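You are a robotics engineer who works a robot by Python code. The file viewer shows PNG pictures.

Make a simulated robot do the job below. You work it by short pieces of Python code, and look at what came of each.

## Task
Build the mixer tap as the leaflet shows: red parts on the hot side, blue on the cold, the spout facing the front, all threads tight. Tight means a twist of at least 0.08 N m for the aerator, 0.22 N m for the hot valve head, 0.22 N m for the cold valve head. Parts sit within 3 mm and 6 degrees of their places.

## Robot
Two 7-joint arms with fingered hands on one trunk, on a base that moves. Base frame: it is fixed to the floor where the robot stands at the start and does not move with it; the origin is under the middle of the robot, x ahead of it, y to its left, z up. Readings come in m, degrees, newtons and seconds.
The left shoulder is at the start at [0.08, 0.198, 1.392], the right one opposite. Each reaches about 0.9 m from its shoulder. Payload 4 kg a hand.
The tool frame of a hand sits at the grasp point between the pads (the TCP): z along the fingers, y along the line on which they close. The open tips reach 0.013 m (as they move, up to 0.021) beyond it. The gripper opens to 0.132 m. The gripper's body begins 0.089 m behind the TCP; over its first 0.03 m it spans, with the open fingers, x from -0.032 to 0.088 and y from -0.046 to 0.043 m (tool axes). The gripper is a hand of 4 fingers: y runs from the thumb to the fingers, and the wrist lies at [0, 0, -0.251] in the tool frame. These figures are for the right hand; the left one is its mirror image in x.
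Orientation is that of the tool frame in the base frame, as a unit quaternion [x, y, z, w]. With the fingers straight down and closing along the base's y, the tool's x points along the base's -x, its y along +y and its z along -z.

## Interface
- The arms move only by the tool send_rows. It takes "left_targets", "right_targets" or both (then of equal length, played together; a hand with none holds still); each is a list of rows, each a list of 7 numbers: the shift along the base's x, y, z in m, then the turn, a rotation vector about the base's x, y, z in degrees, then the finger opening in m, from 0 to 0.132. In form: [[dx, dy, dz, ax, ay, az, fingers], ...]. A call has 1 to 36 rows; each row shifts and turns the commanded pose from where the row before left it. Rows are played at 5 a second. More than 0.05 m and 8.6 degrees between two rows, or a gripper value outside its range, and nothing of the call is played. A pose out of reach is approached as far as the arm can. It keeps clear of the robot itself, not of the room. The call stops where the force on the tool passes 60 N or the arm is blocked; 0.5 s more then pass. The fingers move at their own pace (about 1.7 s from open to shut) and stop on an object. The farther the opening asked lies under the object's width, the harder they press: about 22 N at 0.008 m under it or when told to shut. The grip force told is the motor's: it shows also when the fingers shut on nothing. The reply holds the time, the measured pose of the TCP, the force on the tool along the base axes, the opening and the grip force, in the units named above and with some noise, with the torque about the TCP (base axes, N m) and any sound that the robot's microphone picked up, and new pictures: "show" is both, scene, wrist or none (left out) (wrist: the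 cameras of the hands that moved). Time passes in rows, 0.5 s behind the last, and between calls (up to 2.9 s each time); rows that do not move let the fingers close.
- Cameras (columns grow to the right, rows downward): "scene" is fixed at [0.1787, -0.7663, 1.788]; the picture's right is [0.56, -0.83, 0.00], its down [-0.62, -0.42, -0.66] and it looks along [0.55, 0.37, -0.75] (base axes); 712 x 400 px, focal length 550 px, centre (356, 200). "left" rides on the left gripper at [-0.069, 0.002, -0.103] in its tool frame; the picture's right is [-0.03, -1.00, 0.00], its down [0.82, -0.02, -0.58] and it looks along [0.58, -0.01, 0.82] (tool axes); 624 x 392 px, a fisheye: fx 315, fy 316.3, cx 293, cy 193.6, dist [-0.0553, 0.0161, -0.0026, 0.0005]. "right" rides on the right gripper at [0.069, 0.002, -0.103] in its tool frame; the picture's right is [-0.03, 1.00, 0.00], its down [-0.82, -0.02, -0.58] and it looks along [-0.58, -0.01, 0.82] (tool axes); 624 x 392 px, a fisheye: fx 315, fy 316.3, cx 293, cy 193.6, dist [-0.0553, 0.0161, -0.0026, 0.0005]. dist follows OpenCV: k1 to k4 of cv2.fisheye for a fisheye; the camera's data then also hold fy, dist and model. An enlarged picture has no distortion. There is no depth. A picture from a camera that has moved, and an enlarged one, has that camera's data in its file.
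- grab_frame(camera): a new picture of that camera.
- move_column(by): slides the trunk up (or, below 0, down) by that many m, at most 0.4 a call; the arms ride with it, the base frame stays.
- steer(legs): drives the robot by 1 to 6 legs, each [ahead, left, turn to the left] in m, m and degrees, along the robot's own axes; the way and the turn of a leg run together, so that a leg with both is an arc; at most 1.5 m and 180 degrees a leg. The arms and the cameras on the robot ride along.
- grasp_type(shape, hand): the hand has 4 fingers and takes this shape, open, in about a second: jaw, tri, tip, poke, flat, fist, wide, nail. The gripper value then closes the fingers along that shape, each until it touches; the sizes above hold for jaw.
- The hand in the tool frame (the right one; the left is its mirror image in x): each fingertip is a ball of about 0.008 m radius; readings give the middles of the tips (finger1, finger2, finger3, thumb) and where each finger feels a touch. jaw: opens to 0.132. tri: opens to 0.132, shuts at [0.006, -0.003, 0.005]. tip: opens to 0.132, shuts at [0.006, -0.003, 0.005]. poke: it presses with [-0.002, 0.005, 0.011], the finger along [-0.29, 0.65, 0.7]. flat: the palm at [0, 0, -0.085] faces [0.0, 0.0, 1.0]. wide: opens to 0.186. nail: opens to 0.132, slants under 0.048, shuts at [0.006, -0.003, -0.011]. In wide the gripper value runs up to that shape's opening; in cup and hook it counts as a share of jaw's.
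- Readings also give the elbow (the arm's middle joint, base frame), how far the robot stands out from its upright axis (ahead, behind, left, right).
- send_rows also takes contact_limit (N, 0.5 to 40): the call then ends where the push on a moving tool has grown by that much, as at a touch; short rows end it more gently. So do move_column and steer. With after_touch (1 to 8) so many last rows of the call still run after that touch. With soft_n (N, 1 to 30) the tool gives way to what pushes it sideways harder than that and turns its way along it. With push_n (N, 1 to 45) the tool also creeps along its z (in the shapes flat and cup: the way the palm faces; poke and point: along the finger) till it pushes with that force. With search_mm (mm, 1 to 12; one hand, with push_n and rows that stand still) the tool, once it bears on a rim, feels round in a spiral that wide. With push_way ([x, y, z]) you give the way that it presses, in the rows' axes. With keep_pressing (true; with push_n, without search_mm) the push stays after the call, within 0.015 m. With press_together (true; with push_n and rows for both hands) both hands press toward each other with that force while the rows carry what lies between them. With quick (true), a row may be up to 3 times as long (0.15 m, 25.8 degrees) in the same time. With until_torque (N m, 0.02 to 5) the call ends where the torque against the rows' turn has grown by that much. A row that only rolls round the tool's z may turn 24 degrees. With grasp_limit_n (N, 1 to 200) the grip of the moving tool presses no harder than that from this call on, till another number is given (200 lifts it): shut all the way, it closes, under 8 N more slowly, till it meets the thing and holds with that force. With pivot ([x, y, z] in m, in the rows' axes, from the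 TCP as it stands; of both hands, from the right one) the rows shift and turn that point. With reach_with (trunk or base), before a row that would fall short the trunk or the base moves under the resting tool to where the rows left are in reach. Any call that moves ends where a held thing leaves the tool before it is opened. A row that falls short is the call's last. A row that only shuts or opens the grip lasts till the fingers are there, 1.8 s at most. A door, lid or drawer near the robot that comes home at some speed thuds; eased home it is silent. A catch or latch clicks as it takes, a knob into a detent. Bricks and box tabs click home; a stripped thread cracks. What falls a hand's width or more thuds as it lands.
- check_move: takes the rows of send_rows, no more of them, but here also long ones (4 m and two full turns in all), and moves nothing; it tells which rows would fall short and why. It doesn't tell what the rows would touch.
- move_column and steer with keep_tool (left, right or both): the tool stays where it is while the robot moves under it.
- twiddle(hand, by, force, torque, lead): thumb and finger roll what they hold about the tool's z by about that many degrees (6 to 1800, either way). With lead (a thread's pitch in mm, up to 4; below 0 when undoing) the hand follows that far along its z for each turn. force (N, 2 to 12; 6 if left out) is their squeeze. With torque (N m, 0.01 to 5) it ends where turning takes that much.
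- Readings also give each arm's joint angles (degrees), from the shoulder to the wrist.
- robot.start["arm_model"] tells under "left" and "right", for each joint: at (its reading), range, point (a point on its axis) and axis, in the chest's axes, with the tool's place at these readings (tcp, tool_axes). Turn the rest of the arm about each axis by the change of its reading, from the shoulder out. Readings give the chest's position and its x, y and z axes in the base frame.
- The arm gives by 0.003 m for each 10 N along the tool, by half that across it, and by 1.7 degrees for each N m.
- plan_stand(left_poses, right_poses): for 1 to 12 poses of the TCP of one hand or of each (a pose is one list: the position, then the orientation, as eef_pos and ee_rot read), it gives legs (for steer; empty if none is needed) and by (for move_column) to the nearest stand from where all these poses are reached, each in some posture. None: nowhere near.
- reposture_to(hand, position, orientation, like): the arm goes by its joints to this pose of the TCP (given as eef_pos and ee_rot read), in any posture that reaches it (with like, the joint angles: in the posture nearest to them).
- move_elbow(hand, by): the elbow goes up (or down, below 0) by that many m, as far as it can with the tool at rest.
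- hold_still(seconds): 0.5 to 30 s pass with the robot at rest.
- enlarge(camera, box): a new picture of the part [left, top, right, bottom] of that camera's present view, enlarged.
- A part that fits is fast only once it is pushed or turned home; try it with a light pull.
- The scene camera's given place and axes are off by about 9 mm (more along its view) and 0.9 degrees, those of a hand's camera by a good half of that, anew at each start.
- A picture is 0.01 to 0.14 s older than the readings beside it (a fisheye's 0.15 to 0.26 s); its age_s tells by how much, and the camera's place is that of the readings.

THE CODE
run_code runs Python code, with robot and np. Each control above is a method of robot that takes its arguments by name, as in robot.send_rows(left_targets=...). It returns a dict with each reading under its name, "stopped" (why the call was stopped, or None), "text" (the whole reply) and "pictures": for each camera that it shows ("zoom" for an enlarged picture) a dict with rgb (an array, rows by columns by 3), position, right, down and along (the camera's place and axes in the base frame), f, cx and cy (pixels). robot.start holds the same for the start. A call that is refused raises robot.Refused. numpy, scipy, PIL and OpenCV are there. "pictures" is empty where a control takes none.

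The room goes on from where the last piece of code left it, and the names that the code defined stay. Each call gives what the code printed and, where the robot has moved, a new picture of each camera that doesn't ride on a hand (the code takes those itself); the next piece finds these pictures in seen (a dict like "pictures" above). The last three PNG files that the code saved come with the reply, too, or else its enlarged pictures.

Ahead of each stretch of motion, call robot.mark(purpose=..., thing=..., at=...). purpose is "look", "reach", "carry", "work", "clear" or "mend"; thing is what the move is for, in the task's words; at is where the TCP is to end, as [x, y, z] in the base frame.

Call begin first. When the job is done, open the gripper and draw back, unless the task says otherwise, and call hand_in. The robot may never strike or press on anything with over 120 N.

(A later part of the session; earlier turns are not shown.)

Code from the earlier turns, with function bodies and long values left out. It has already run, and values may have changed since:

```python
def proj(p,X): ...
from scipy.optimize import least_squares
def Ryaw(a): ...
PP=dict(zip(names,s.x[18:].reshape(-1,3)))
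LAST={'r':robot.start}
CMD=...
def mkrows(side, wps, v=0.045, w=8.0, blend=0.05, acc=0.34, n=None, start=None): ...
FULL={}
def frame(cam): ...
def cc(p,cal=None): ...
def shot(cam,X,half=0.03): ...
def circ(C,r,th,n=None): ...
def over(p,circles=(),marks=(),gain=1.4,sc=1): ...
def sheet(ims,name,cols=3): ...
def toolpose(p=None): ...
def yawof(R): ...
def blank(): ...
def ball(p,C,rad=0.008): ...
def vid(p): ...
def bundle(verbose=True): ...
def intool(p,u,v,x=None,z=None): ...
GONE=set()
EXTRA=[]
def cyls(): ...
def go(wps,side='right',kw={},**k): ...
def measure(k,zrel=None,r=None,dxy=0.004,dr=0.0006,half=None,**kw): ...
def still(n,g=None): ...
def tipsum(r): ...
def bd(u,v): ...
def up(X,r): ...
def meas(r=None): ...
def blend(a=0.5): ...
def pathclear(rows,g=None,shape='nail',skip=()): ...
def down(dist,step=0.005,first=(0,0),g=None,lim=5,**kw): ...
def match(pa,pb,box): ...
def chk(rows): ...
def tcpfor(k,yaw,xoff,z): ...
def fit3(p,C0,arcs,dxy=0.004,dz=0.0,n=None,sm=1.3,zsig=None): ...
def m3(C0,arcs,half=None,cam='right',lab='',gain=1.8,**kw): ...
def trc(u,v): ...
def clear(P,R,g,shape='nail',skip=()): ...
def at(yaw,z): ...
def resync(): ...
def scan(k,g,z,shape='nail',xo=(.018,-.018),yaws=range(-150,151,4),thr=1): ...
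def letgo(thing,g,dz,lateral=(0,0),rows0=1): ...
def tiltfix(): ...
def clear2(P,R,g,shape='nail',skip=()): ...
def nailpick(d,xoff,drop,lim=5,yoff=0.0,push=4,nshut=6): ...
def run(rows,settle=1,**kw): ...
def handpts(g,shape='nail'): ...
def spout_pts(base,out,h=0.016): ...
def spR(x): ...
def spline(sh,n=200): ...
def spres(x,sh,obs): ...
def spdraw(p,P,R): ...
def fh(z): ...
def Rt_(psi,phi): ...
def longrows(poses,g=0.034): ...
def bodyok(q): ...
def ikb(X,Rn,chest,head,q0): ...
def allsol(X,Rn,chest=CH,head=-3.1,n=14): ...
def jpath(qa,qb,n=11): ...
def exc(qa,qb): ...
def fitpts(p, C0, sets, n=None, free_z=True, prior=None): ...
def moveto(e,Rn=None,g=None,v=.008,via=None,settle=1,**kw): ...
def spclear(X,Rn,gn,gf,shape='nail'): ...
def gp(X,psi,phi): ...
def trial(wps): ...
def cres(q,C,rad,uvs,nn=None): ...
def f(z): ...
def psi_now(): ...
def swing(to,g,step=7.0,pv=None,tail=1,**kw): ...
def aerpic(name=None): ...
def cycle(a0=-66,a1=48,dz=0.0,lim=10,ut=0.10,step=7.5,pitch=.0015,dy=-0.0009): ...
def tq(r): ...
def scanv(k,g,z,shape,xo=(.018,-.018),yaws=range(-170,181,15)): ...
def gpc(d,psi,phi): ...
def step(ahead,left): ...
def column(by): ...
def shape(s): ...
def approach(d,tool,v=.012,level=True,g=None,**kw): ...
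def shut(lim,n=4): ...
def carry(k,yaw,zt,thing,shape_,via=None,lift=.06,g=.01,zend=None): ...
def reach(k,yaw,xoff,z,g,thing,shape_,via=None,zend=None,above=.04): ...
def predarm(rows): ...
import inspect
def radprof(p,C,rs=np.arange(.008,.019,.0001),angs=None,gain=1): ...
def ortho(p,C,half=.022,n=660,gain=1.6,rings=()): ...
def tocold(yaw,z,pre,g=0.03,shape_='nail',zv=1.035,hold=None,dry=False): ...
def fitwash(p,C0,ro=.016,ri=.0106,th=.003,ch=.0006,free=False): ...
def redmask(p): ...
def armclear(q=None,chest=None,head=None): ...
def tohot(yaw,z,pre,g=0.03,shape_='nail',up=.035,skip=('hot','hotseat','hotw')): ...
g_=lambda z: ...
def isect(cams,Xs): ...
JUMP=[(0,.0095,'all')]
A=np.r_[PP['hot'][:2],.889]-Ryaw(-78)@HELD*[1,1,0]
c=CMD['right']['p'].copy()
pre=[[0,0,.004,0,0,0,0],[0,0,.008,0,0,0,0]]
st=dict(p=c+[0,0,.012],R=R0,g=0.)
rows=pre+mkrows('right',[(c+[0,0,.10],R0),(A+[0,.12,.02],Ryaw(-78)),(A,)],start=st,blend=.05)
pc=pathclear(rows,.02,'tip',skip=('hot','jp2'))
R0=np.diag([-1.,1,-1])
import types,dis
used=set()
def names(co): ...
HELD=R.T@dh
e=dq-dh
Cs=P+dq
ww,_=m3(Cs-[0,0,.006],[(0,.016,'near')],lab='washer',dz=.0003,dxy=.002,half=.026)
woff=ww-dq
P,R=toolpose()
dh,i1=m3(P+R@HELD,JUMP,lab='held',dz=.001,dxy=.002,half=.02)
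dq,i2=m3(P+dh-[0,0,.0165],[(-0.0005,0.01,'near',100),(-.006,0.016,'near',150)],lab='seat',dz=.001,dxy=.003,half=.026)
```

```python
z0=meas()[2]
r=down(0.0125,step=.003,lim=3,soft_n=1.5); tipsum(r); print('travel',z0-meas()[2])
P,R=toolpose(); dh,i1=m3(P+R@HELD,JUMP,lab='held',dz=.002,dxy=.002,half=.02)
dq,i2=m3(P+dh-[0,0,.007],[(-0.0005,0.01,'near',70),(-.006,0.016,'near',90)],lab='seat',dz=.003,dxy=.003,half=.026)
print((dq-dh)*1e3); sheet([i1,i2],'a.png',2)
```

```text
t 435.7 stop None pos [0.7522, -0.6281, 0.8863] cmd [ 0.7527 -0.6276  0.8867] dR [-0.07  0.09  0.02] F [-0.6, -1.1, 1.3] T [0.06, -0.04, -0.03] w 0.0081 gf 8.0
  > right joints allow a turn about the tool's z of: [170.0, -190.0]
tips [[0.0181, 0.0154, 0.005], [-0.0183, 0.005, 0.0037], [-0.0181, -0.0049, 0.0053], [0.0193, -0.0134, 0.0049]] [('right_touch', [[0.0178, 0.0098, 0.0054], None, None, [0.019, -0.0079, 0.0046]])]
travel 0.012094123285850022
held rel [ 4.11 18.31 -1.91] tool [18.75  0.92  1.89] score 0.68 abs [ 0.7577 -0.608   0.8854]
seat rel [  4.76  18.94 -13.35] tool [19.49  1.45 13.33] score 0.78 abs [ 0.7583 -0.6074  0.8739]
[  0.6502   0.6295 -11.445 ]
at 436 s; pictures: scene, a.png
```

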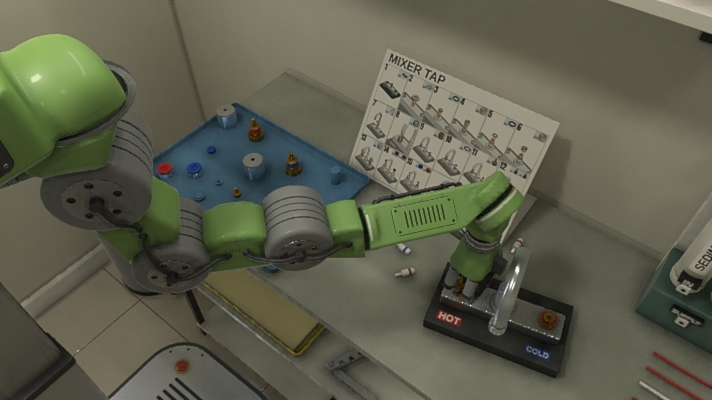

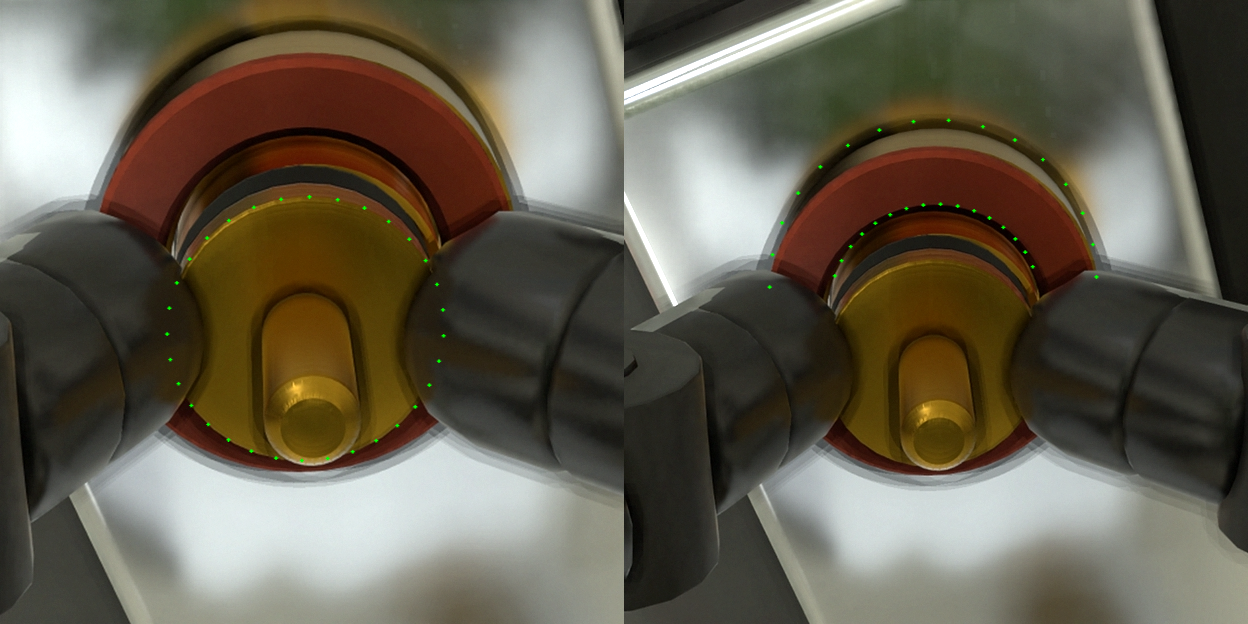

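```python
r=letgo('jumper (hot side)',0.03,0.04,rows0=3)
frame('right');P,R=toolpose()
dj,i1=m3(PP['hot']+[0,0,.0145],JUMP,lab='jumper',dz=.002,dxy=.004,half=.026)
p=shot('right',P+dj,.026)
sheet([i1,over(p,circles=[(P+dj+[0,0,.014],.003),(P+dj-[0,0,.013],.016)],gain=1.8)],'a.png',2)
EXTRA+=[('hotj',PP['hot']+[0,0,.015],.01),('hotjs',PP['hot']+[0,0,.030],.0035)]
```

```text
t 438.2 stop None pos [0.7519, -0.6281, 0.9262] cmd [ 0.7529 -0.6272  0.9268] dR [-0.09 -0.07  0.02] F [-0.3, -0.3, 0.0] T [-0.01, 0.0, -0.02] w 0.0303 gf 0.1
  > right joints allow a turn about the tool's z of: [160.0, -190.0]
jumper rel [  3.69  18.   -41.11] tool [18.43  0.54 41.08] score 1.0 abs [ 0.7565 -0.609   0.886 ]
at 438 s; pictures: scene, a.png
```

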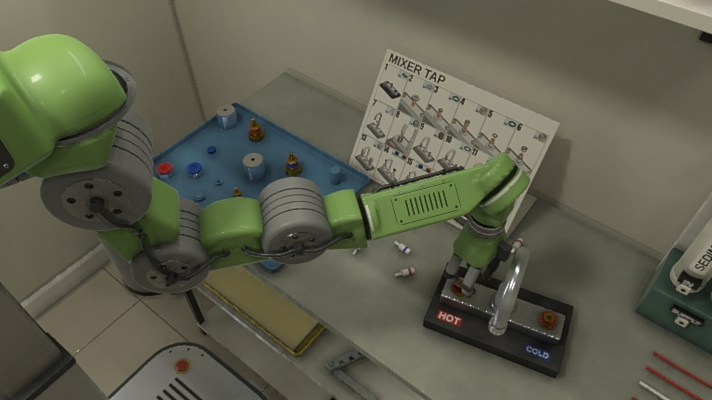

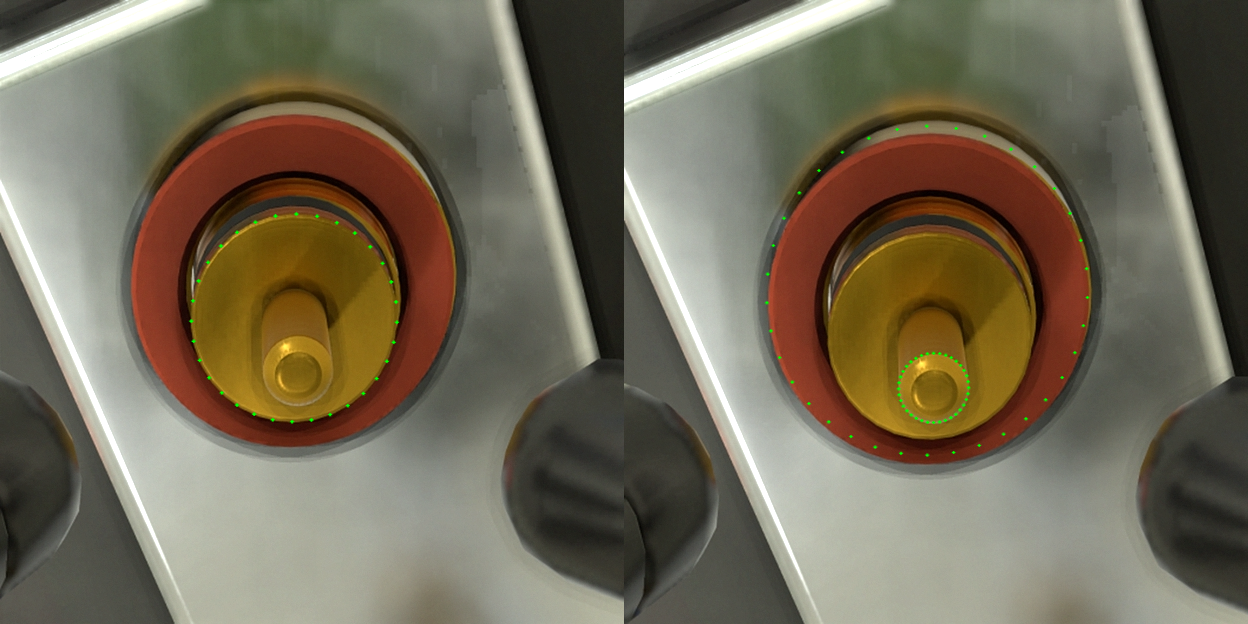

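```python
PP['j1']=np.array([.7293,-.0455,.818])
print([(a,)+clear(tcpfor('j1',a,.018,.82),Ryaw(a),.031,'tip',('j1',)) for a in range(-10,31,5)])
c=CMD['right']['p'].copy(); A=tcpfor('j1',17,.018,.84)
robot.mark(purpose='reach',thing='jumper (cold side)',at=[float(A[0]),float(A[1]),0.82])
rows=mkrows('right',[(c+[0,.05,.01],Ryaw(-98),.031),(A+[0,-.02,.06],Ryaw(17)),(A,)],blend=.05)
pc=pathclear(rows,None,'tip',skip=('j1',)); print(len(rows),min(pc),pc[-1])
if min(pc)[0]>6:
    r=run(rows)
    d,i1=m3(PP['j1'],JUMP,lab='j1',dz=.003,dxy=.005,half=.02)
    sheet([i1,over(FULL['right'],gain=1.6)],'a.png',2)
```

```text
[(-10, 6.2, 'fped'), (-5, 5.9, 'fped'), (0, 5.9, 'fped'), (5, 6.2, 'fped'), (10, 6.8, 'fped'), (15, 7.7, 'fped'), (20, 8.8, 'fped'), (25, 9.1, 'sh1'), (30, 5.6, 'sh1')]
19 (14.6, 'sh1') (14.6, 'sh1')
t 443.0 stop None pos [0.7482, -0.0415, 0.8392] cmd [ 0.7465 -0.0402  0.84  ] dR [0.23 0.03 0.14] F [0.5, -0.5, 0.5] T [0.05, 0.01, -0.02] w 0.0305 gf 0.1
  > right joints allow a turn about the tool's z of: [210.0, -140.0]
j1 rel [-17.45  -4.82 -19.68] tool [18.15  0.37 19.64] score 1.05 abs [ 0.7297 -0.0456  0.8191]
at 443 s; pictures: scene, a.png
```

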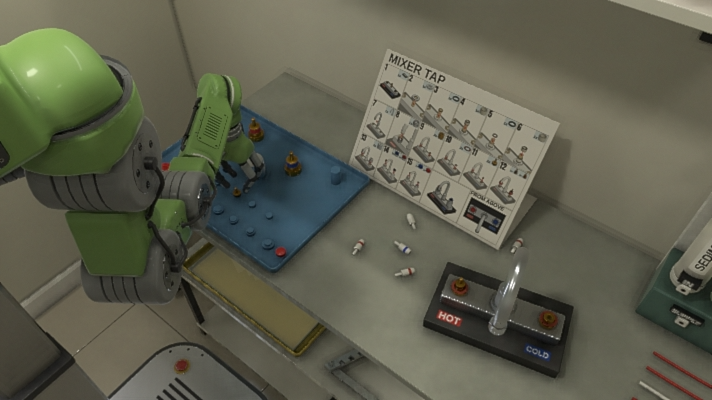

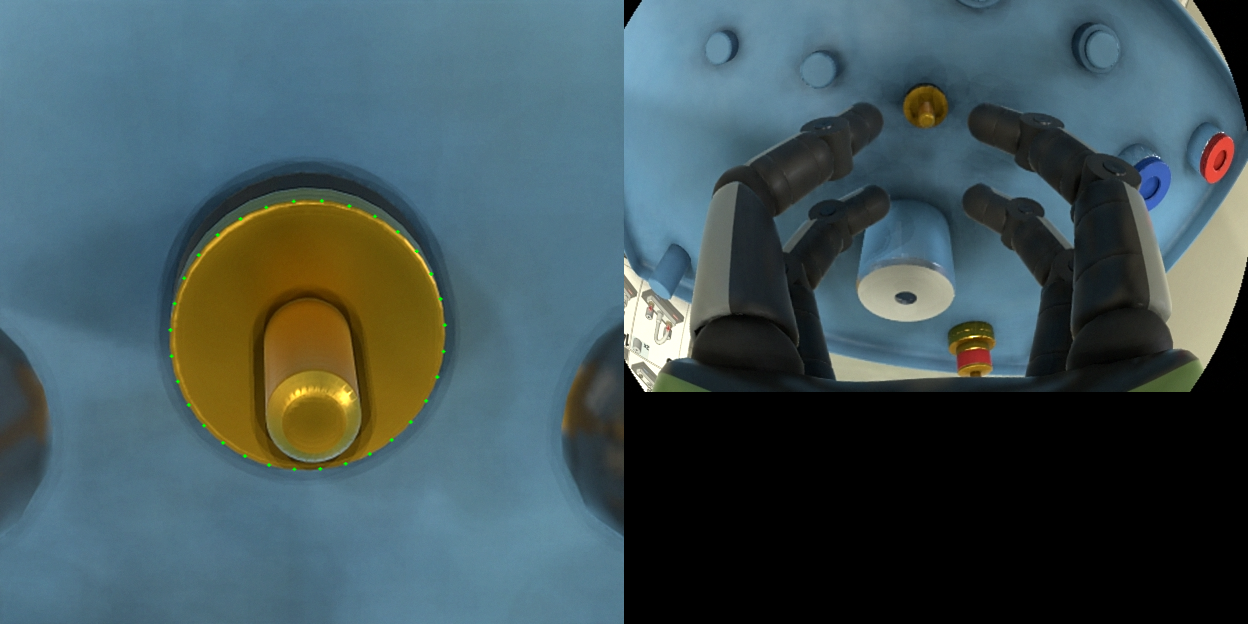

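```python
r=approach(d,[.0183,0,.0017],contact_limit=4)
r=shut(8,n=5)
P,R=toolpose(); dh,i1=m3(P+R@[.0183,0,.002],JUMP,lab='j1',dz=.003,dxy=.003,half=.02)
HELD=R.T@dh
if r['right_grip_force']>6 and abs(HELD[0]-.0185)<.0015 and abs(HELD[2]-.002)<.002:
    GONE.add('j1'); EXTRA.append(('jp1',np.r_[PP['j1'][:2],.812],.009))
    A=np.r_[PP['cold'][:2],.888]-Ryaw(-20)@HELD*[1,1,0]; robot.mark(purpose='carry',thing='jumper (cold side)',at=[float(x) for x in A])
    c=CMD['right']['p'].copy(); Rs_=CMD['right']['R'].copy()
    rows=[[0,0,.004,0,0,0,0],[0,0,.008,0,0,0,0]]+mkrows('right',[(c+[0,0,.09],Rs_),((.83,-.42,1.02),Ryaw(-20))],start=dict(p=c+[0,0,.012],R=Rs_,g=0.),blend=.05)
    pc=pathclear(rows,.02,'tip',skip=('jp1',)); print(len(rows),min(pc))
    if min(pc)[0]>5:
        r=run(rows,settle=0); r=step(0.004,-.11); tipsum(r)
sheet([i1,over(FULL['right'],gain=1.6)],'a.png',2)
```

```text
t 444.2 stop None pos [0.7467, -0.041, 0.8218] cmd [ 0.7471 -0.0401  0.8215] dR [0.23 0.03 0.14] F [0.0, 0.3, -0.6] T [0.01, -0.02, 0.01] w 0.0305 gf 0.0
  > right joints allow a turn about the tool's z of: [220.0, -140.0]
t 446.1 stop None pos [0.7468, -0.0409, 0.8219] cmd [ 0.7471 -0.0401  0.8215] dR [0.23 0.03 0.14] F [-0.3, 0.4, 0.8] T [0.0, 0.0, -0.01] w 0.0117 gf 1.8
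  > right joints allow a turn about the tool's z of: [220.0, -140.0]
t 446.7 stop None pos [0.7468, -0.0408, 0.8221] cmd [ 0.7471 -0.0401  0.8215] dR [0.23 0.03 0.14] F [0.2, 1.1, 1.0] T [0.0, 0.03, -0.03] w 0.0116 gf 7.7
  > right joints allow a turn about the tool's z of: [220.0, -140.0]
tips [[0.0182, 0.015, 0.0046], [-0.0183, 0.0071, 0.0055], [-0.0181, -0.0034, 0.0055], [0.0173, -0.0156, 0.0041]] [('right_touch', [[0.0194, 0.0091, 0.005], None, None, [0.0184, -0.0102, 0.0061]])]
j1 rel [-16.68  -5.6   -3.1 ] tool [17.59 -0.49  3.08] score 0.67 abs [ 0.7302 -0.0447  0.818 ]
15 (12.7, 'sh1')
t 450.9 stop None pos [0.83, -0.4194, 1.0204] cmd [ 0.83 -0.42  1.02] dR [-0.15 -0.21 -0.04] F [0.4, -1.1, -0.4] T [0.0, -0.04, 0.01] w 0.0076 gf 7.7
  > right joints allow a turn about the tool's z of: [210.0, -150.0]
base [0.3027, -0.1889, -2.7] chest [0.3038, -0.1876, 1.3364] None [ 0.8294 -0.5324  1.0197]
tips [[0.0181, 0.0127, 0.0042], [-0.0183, 0.0071, 0.0055], [-0.0192, -0.0044, 0.0062], [0.0186, -0.0127, 0.004]] [('right_touch', [[0.0188, 0.0068, 0.0058], None, None, [0.0189, -0.0082, 0.0055]])]
at 453 s; pictures: scene, a.png
```

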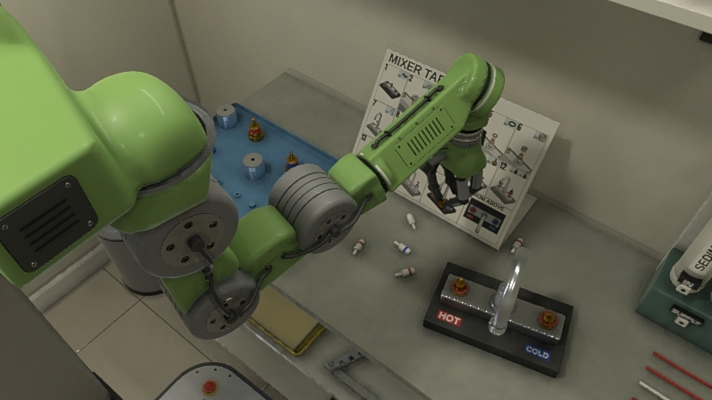

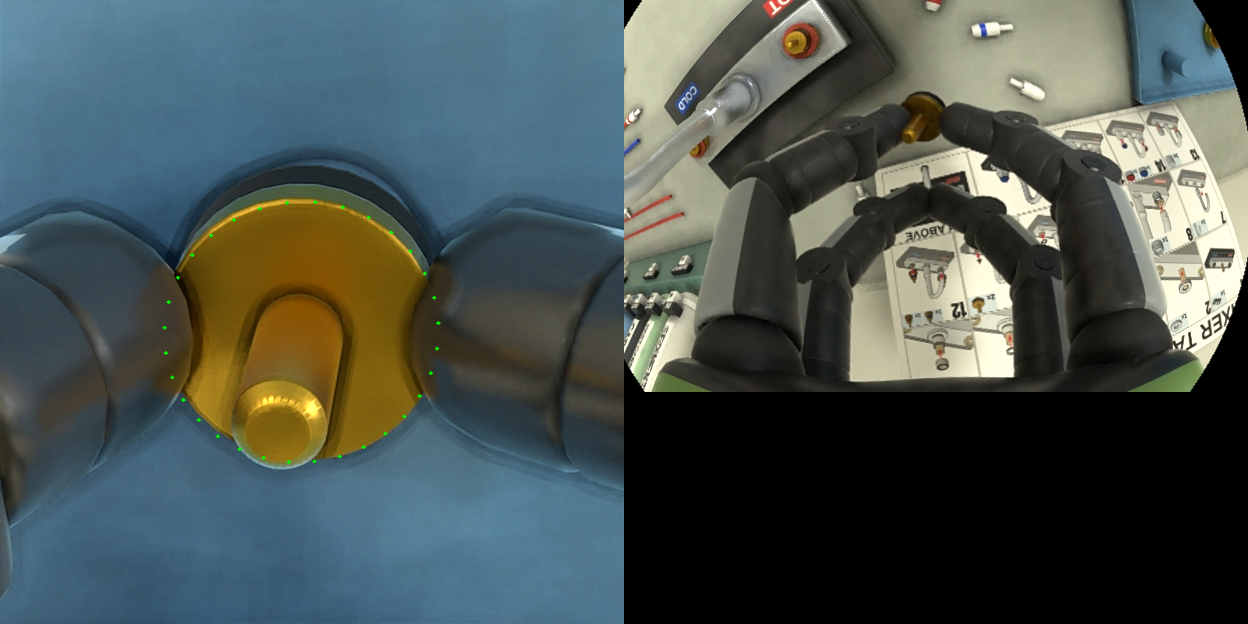

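```python
frame('right'); frame('scene'); P,R=toolpose()
p=shot('right',P+R@[.018,0,0],.02); ps=shot('scene',P+R@[.018,0,0],.03)
sheet([over(p,gain=2.2,sc=1.4),over(ps,gain=2.0,sc=1.4)[:,60:940]],'a.png',2)
```

```text
at 453 s; pictures: a.png
```

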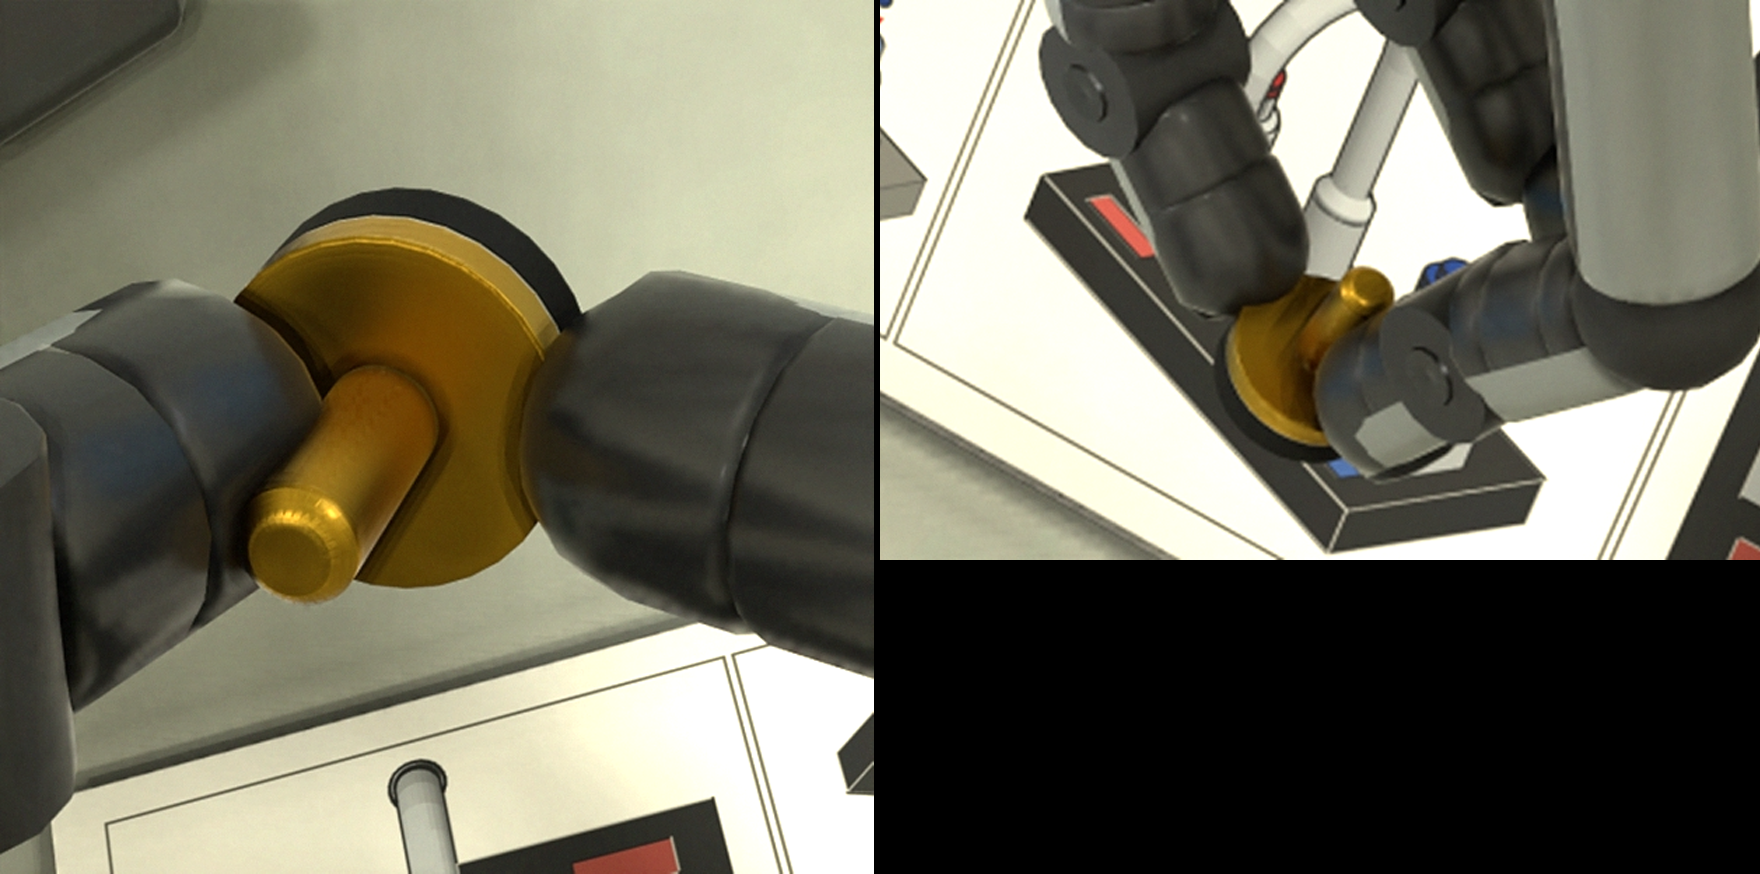

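```python
def fitpose(p,C0,sets,pts=(),n0=(0,0,1),sc=1):
    q_=cc(p); T_=np.linspace(0,2*np.pi,1440)
    def un(z):
        nn=np.array(n0,float)+[z[3],z[4],0]; return np.array(C0)+z[:3],nn/np.linalg.norm(nn)
    def f(z):
        C,nn=un(z); o=[]
        for dz,rad,uvs in sets:
            E=proj(q_,circ(C+nn*dz,rad,T_,nn))
            for uv in np.array(uvs)/sc:
                i=min(np.linalg.norm(E-uv,axis=1).argmin(),len(E)-2); t=E[i+1]-E[i]; t/=np.linalg.norm(t); o.append(t[0]*(uv[1]-E[i][1])-t[1]*(uv[0]-E[i][0]))
        for dz,uv in pts: o+=list(2*(proj(q_,C+nn*dz)[0]-np.array(uv)/sc))
        return np.array(o)
    s=least_squares(f,np.zeros(5),x_scale=[1e-3]*3+[.1,.1]); C,nn=un(s.x); print('res',np.abs(s.fun).max().round(1)); return C,nn
sets=[(0,.0093,[(247,296),(290,255),(340,239),(400,240),(460,265),(510,305),(543,355)]),(-.0003,.0095,[(360,580),(410,587),(470,577),(510,553),(537,520)]),
(-.003,.0095,[(285,243),(330,221),(380,215),(440,228),(500,264),(540,305),(558,335)]),(-.007,.0095,[(340,201),(395,187),(440,192),(490,213),(540,255),(578,310)])]
C,nn=fitpose(p,P+R@[.018,0,.004],sets,[(.015,(291,558))],sc=1.4)
print('tool',R.T@(C-P)*1e3,R.T@nn,np.degrees(np.arccos(nn[2])))
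NJ=R.T@nn; HJ=R.T@(C-P)
sheet([over(p,circles=[(C,.0095,nn),(C-nn*.007,.0095,nn),(C+nn*.014,.003,nn)],gain=2.2,sc=1.4),over(ps,circles=[(C,.0095,nn),(C-nn*.007,.0095,nn),(C+nn*.014,.003,nn)],gain=2.0,sc=1.4)[:,60:940]],'a.png',2)
```

```text
res 4.1
tool [18.3939 -2.4492  4.7457] [-0.0491 -0.2758 -0.96  ] 16.630337247618822
at 453 s; pictures: a.png
```

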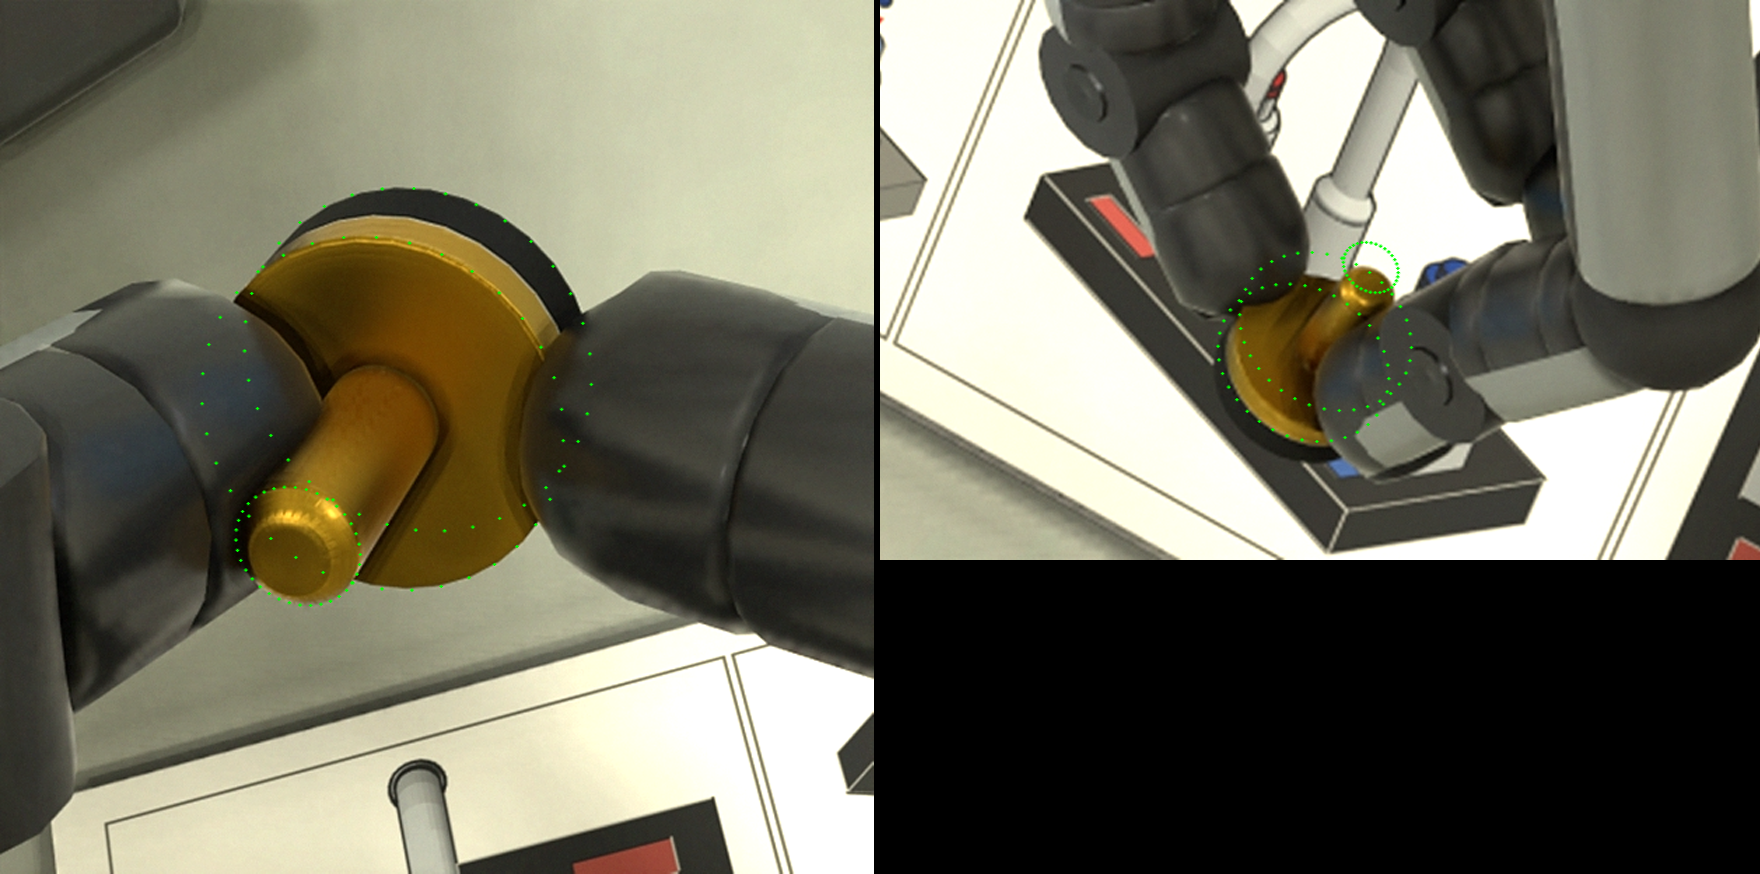

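```python
print(LAST['r']['right_gripper_width'],LAST['r']['right_grip_force'])
HELD=HJ-NJ*.0095; print(HELD)
rows,a,b=tocold(-20,.925,[],g=.02,shape_='tip')
if a>8 and b>10:
    r=run(rows); tipsum(r); print(armclear())
    P,R=toolpose(); p=shot('right',P+R@[.018,0,0],.02)
    dq,i2=m3(PP['cold']+[0,0,.008],[(-0.0005,0.01,'near'),(0,0.0058,'all')],lab='seat',dz=.002,dxy=.004,half=.026)
    C=P+R@HJ; nn=R@NJ
    sheet([over(p,circles=[(C,.0095,nn),(C-nn*.007,.0095,nn),(C+nn*.014,.003,nn)],gain=2.0,sc=1.4),i2],'a.png',2)
```

```text
0.0076 8.3
[0.0189 0.0002 0.0139]
10 (21.3, 'spoutarch') (26.4, 'spoutarch') 51 [  39.   41.   30.   23.   39. -116.  -74.]
t 455.4 stop None pos [0.8017, -0.7824, 0.927] cmd [ 0.8032 -0.7846  0.925 ] dR [ 0.23 -0.04 -0.15] F [-0.2, -0.5, 0.1] T [0.01, -0.01, -0.02] w 0.0077 gf 7.5
  > right joints allow a turn about the tool's z of: [250.0, -100.0]
tips [[0.0181, 0.0127, 0.0042], [-0.0183, 0.0071, 0.0055], [-0.0192, -0.0044, 0.0062], [0.0186, -0.0127, 0.004]] [('right_touch', [[0.0194, 0.0069, 0.0063], None, None, [0.0196, -0.008, 0.0049]])]
53
seat rel [-14.52   3.11 -46.48] tool [14.77 -2.27 46.45] score 0.63 abs [ 0.7861 -0.7785  0.8798]
at 455 s; pictures: scene, a.png
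```

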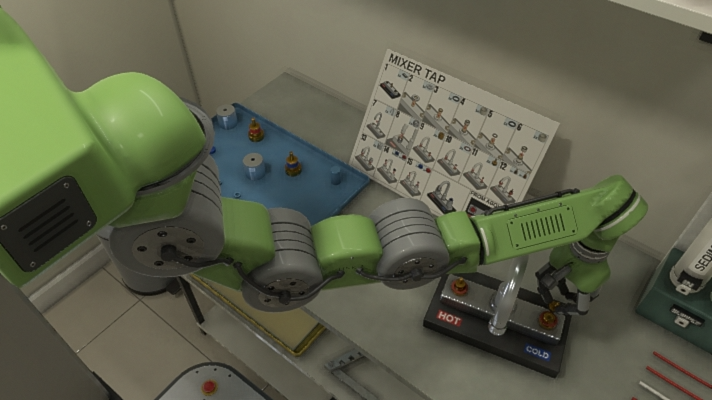

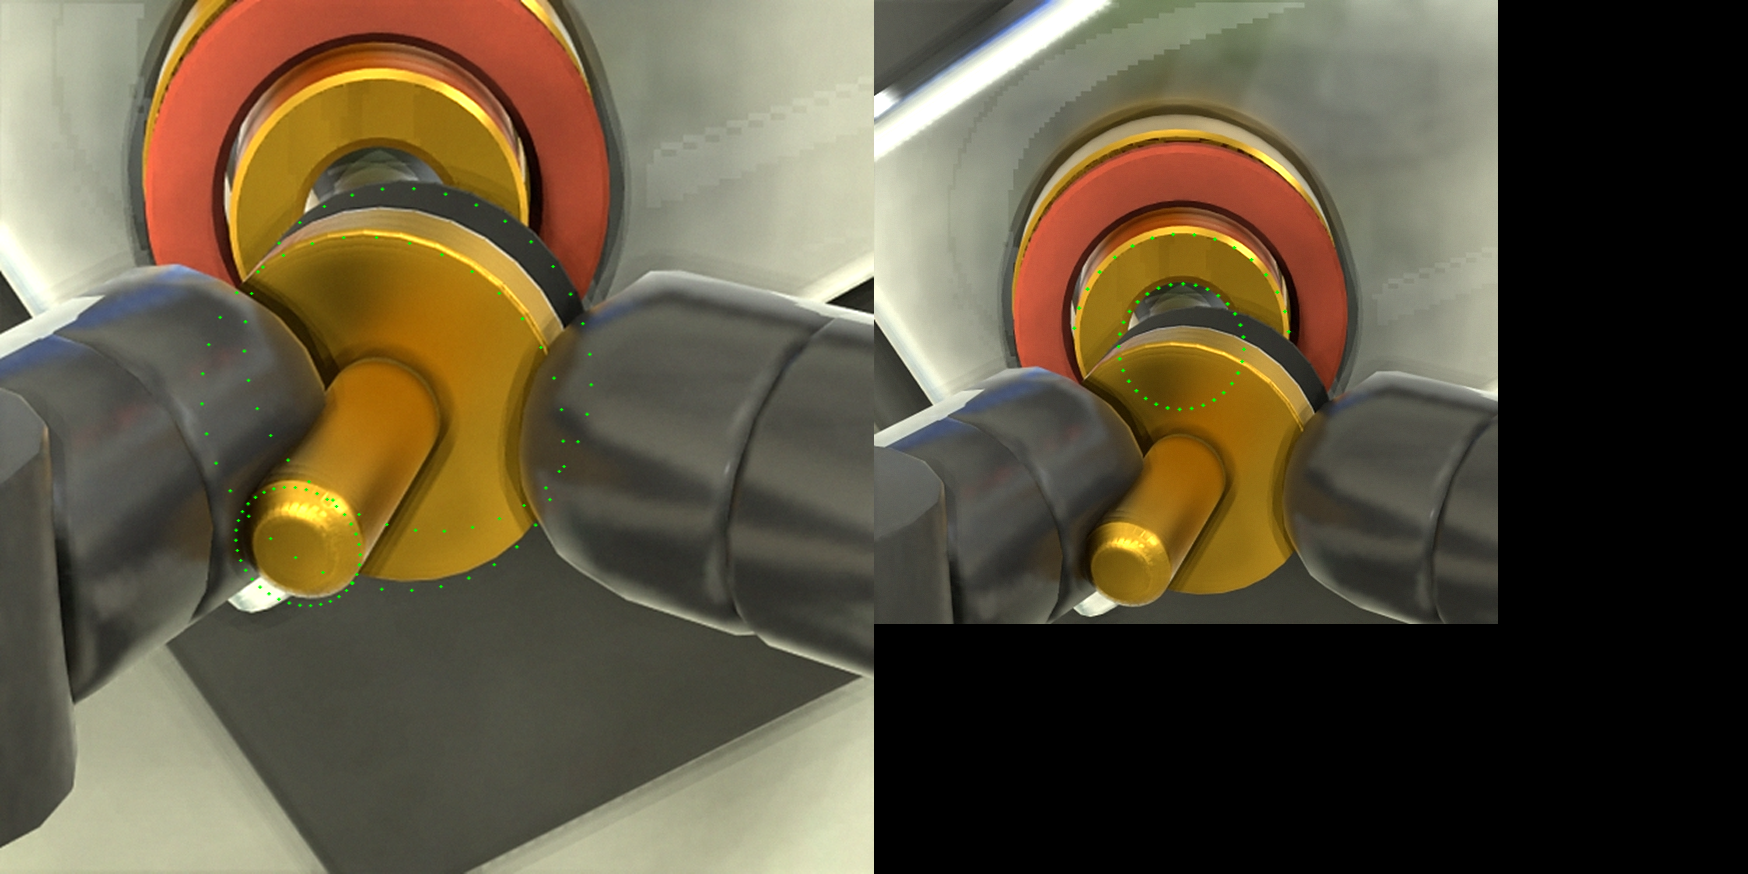

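```python
sets=[(0,.0093,[(248,286),(290,248),(340,232),(400,232),(460,256),(510,297),(545,350)]),(-.0003,.0095,[(365,574),(410,580),(470,570),(510,548),(535,515)]),
(-.003,.0095,[(290,232),(330,214),(380,207),(440,219),(500,255),(540,296),(560,328)]),(-.007,.0095,[(345,194),(400,180),(445,186),(495,207),(545,250),(582,303)])]
C,nn=fitpose(p,P+R@HJ,sets,[(.015,(295,552))],sc=1.4,n0=R@NJ); HJ=R.T@(C-P); NJ=R.T@nn; print(HJ*1e3,NJ)
Cs,err=fitpts(p,PP['cold']+[0,0,.008],[(-.0008,.01,np.array([(231,240),(232,190),(250,140),(290,95),(335,73),(380,68),(430,77),(480,108),(515,155),(528,210)])/1.4),(0,.0058,np.array([(322,168),(350,145),(380,139),(415,147),(440,168)])/1.4)],prior=.02)
print(R.T@(Cs-P)*1e3,err,Cs)
Cw,err=fitpts(p,PP['cold']+[0,0,.002],[(0,.016,np.array([(145,200),(155,110),(190,40),(575,45),(602,110),(610,190),(598,275)])/1.4)],prior=.02); print(R.T@(Cw-P)*1e3,err)
frame('scene'); ps=shot('scene',C-[0,0,.015],.035)
sheet([over(p,circles=[(C,.0095,nn),(Cs-[0,0,.0008],.01),(Cs,.0058),(Cs-[0,0,.006],.016)],gain=2.0,sc=1.4),over(ps,gain=2,sc=1.4)],'a.png',2)
```

```text
res 3.6
[18.7478 -2.365   4.8252] [-0.0538 -0.2692 -0.9615]
[15.3897 -2.2423 46.4061] 3.87296627146772 [ 0.7855 -0.7783  0.8799]
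[15.9477 -2.1916 52.0892] 2.646803851115761
at 455 s; pictures: a.png
```

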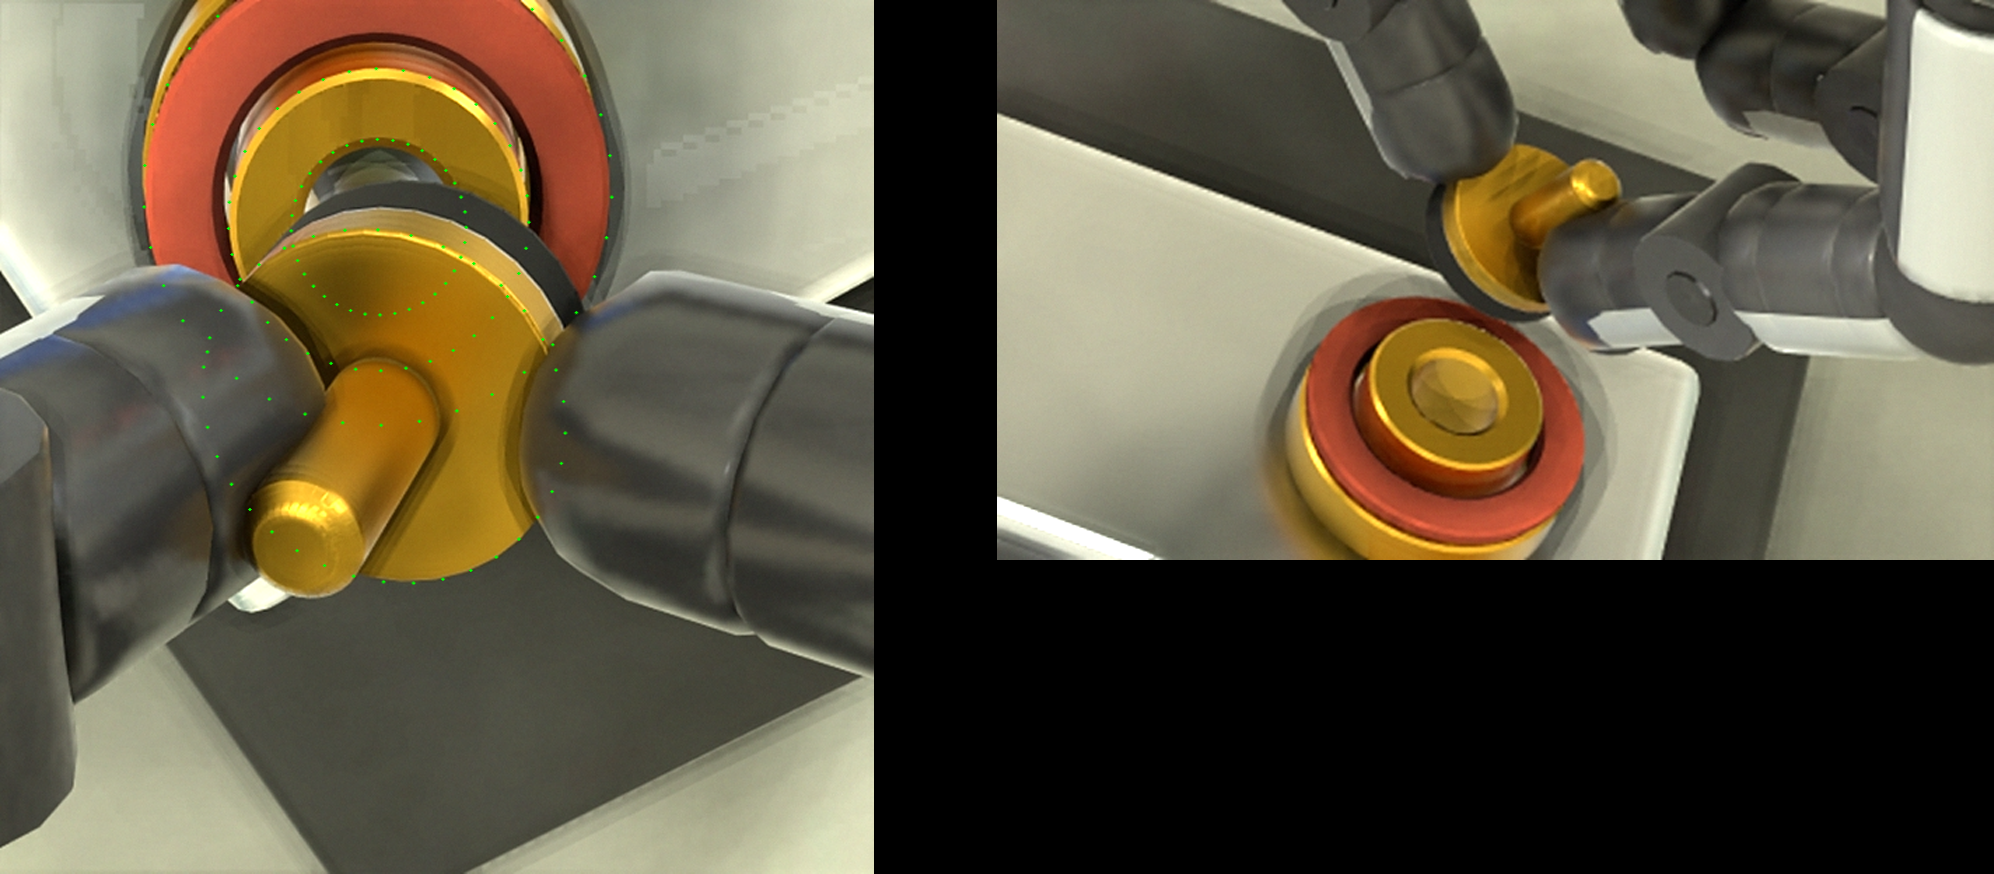

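```python
NUB=HJ-NJ*.0105; e=(Cs-P)-R@NUB; print(e)
r=moveto([e[0],e[1],e[2]+.007],via=[e[0],e[1],-.008],v=.008)
P,R=toolpose(); C=P+R@HJ; nn=R@NJ; Cs0=P+R@NUB-[0,0,.007]
dq,i2=m3(Cs0,[(-0.0008,0.01,'near',60),(-.006,0.016,'near',80)],lab='seat',dz=.001,dxy=.002,half=.024)
print(R.T@(dq-R@NUB)*1e3)
p=shot('right',P+R@[.018,0,.01],.024)
sheet([over(p,circles=[(C,.0095,nn),(Cs0-[0,0,.0008],.01),(Cs0-[0,0,.006],.016)],gain=2.0,sc=1.4),i2],'a.png',2)
```

```text
[ 0.0028 -0.0038 -0.0315]
t 457.1 stop None pos [0.8064, -0.7872, 0.9] cmd [ 0.805  -0.7871  0.9013] dR [ 0.23 -0.04 -0.15] F [-0.6, 0.1, -0.5] T [0.01, -0.04, 0.01] w 0.0077 gf 8.3
  > right joints allow a turn about the tool's z of: [250.0, -100.0]
seat rel [-18.95   8.17 -21.66] tool [20.64  1.06 21.63] score 1.02 abs [ 0.7865 -0.7789  0.8784]
[1.3255 0.6031 6.7157]
at 457 s; pictures: scene, a.png
```

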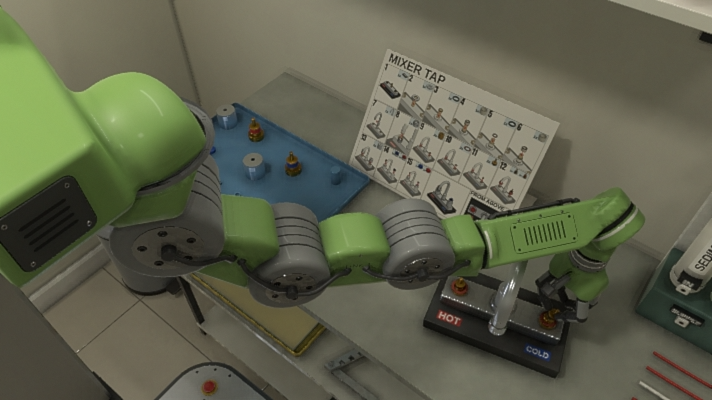

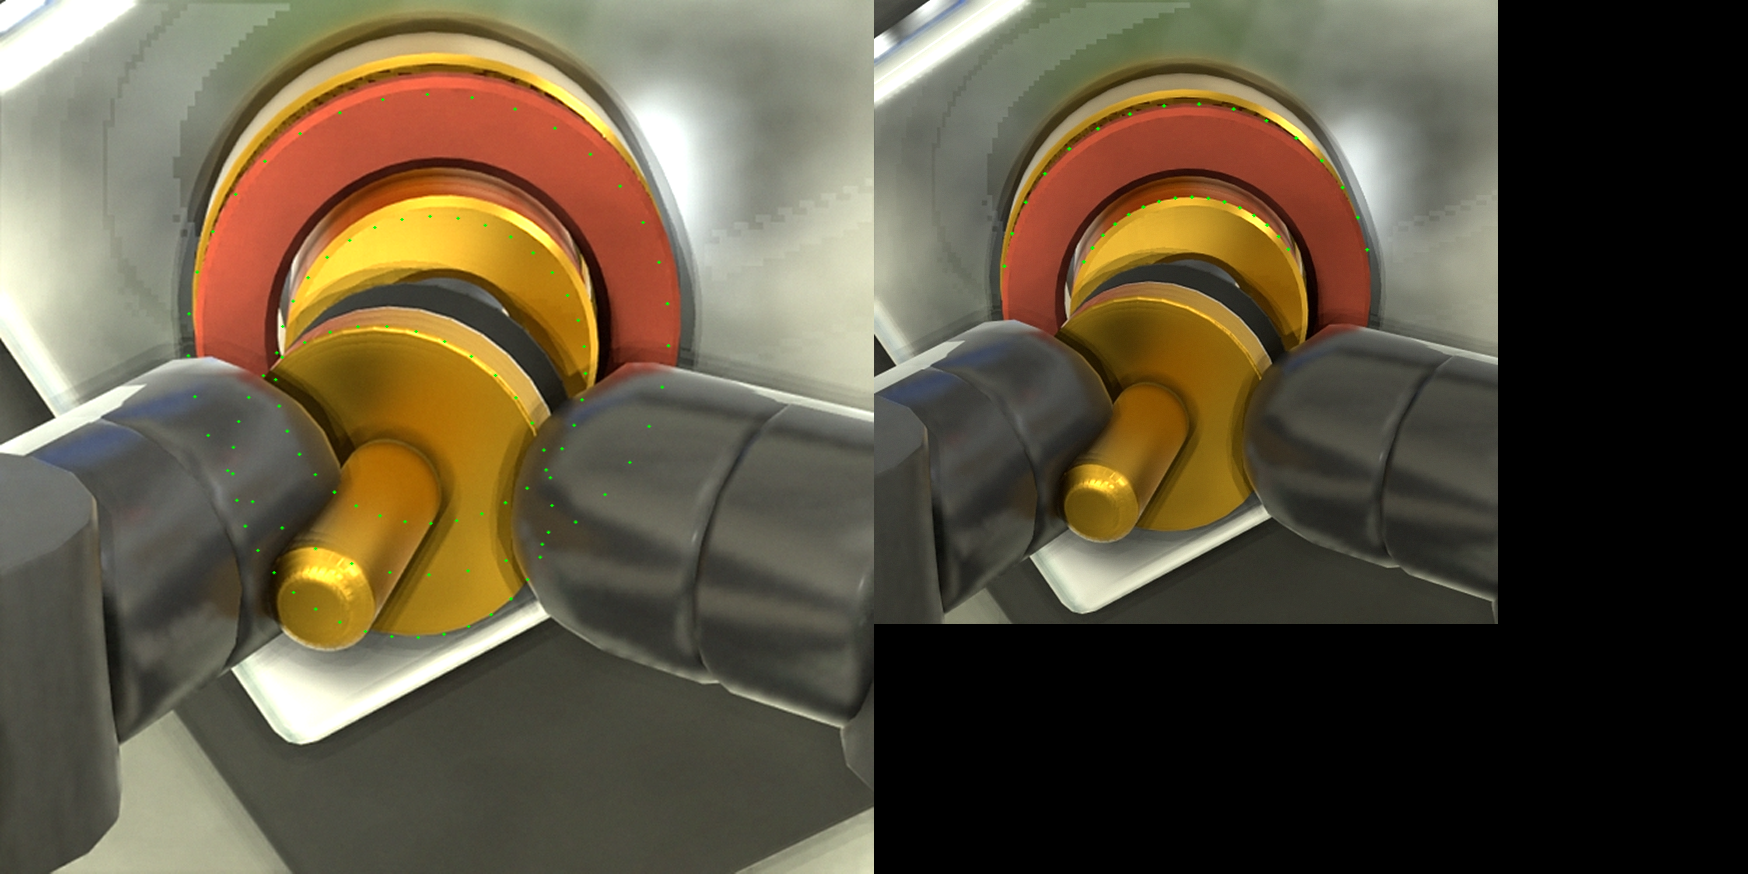

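```python
e=dq-R@NUB; z0=meas()[2]
r=down(0.0095,step=.0024,first=e[:2],lim=2.5,soft_n=1.5); tipsum(r); print('travel',z0-meas()[2],armclear())
P,R=toolpose(); C=P+R@HJ; nn=R@NJ; Cs0=P+R@NUB
dq,i2=m3(Cs0,[(-0.0008,0.01,'near',60),(-.006,0.016,'near',80)],lab='seat',dz=.002,dxy=.002,half=.024)
print(R.T@(dq-R@NUB)*1e3)
p=shot('right',P+R@[.018,0,.01],.024); frame('scene'); ps=shot('scene',PP['cold']+[0,0,.015],.03)
sheet([over(p,circles=[(C,.0095,nn)],gain=2.0,sc=1.4),over(ps,gain=2,sc=1.4)],'a.png',2)
```

```text
t 458.8 stop stopped in row 5 (right hand): the force on the tool changed by as much as was asked; the commanded pose now lies on the row's line, as far along as the tool got pos [0.8048, -0.7866, 0.893] cmd [ 0.804  -0.786   0.8918] dR [ 0.23 -0.04 -0.04] F [-0.2, -0.1, 2.1] T [-0.01, 0.06, 0.02] w 0.0079 gf 8.0
  > right joints allow a turn about the tool's z of: [250.0, -100.0]
  > stopped in row 5 (right hand): the force on the tool changed by as much as was asked; the commanded pose now lies on the row's line, as far along as the tool got
tips [[0.018, 0.0133, 0.004], [-0.0183, 0.0071, 0.0055], [-0.0192, -0.0044, 0.0062], [0.0193, -0.0123, 0.0037]] [('right_touch', [[0.0189, 0.0067, 0.006], None, None, [0.019, -0.0079, 0.0057]])]
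travel 0.0071660164926069525 30
seat rel [-20.4    7.99 -13.81] tool [21.9   0.48 13.82] score 0.94 abs [ 0.7852 -0.7784  0.879 ]
[ 2.5881  0.0169 -1.1038]
at 459 s; pictures: scene, a.png
```

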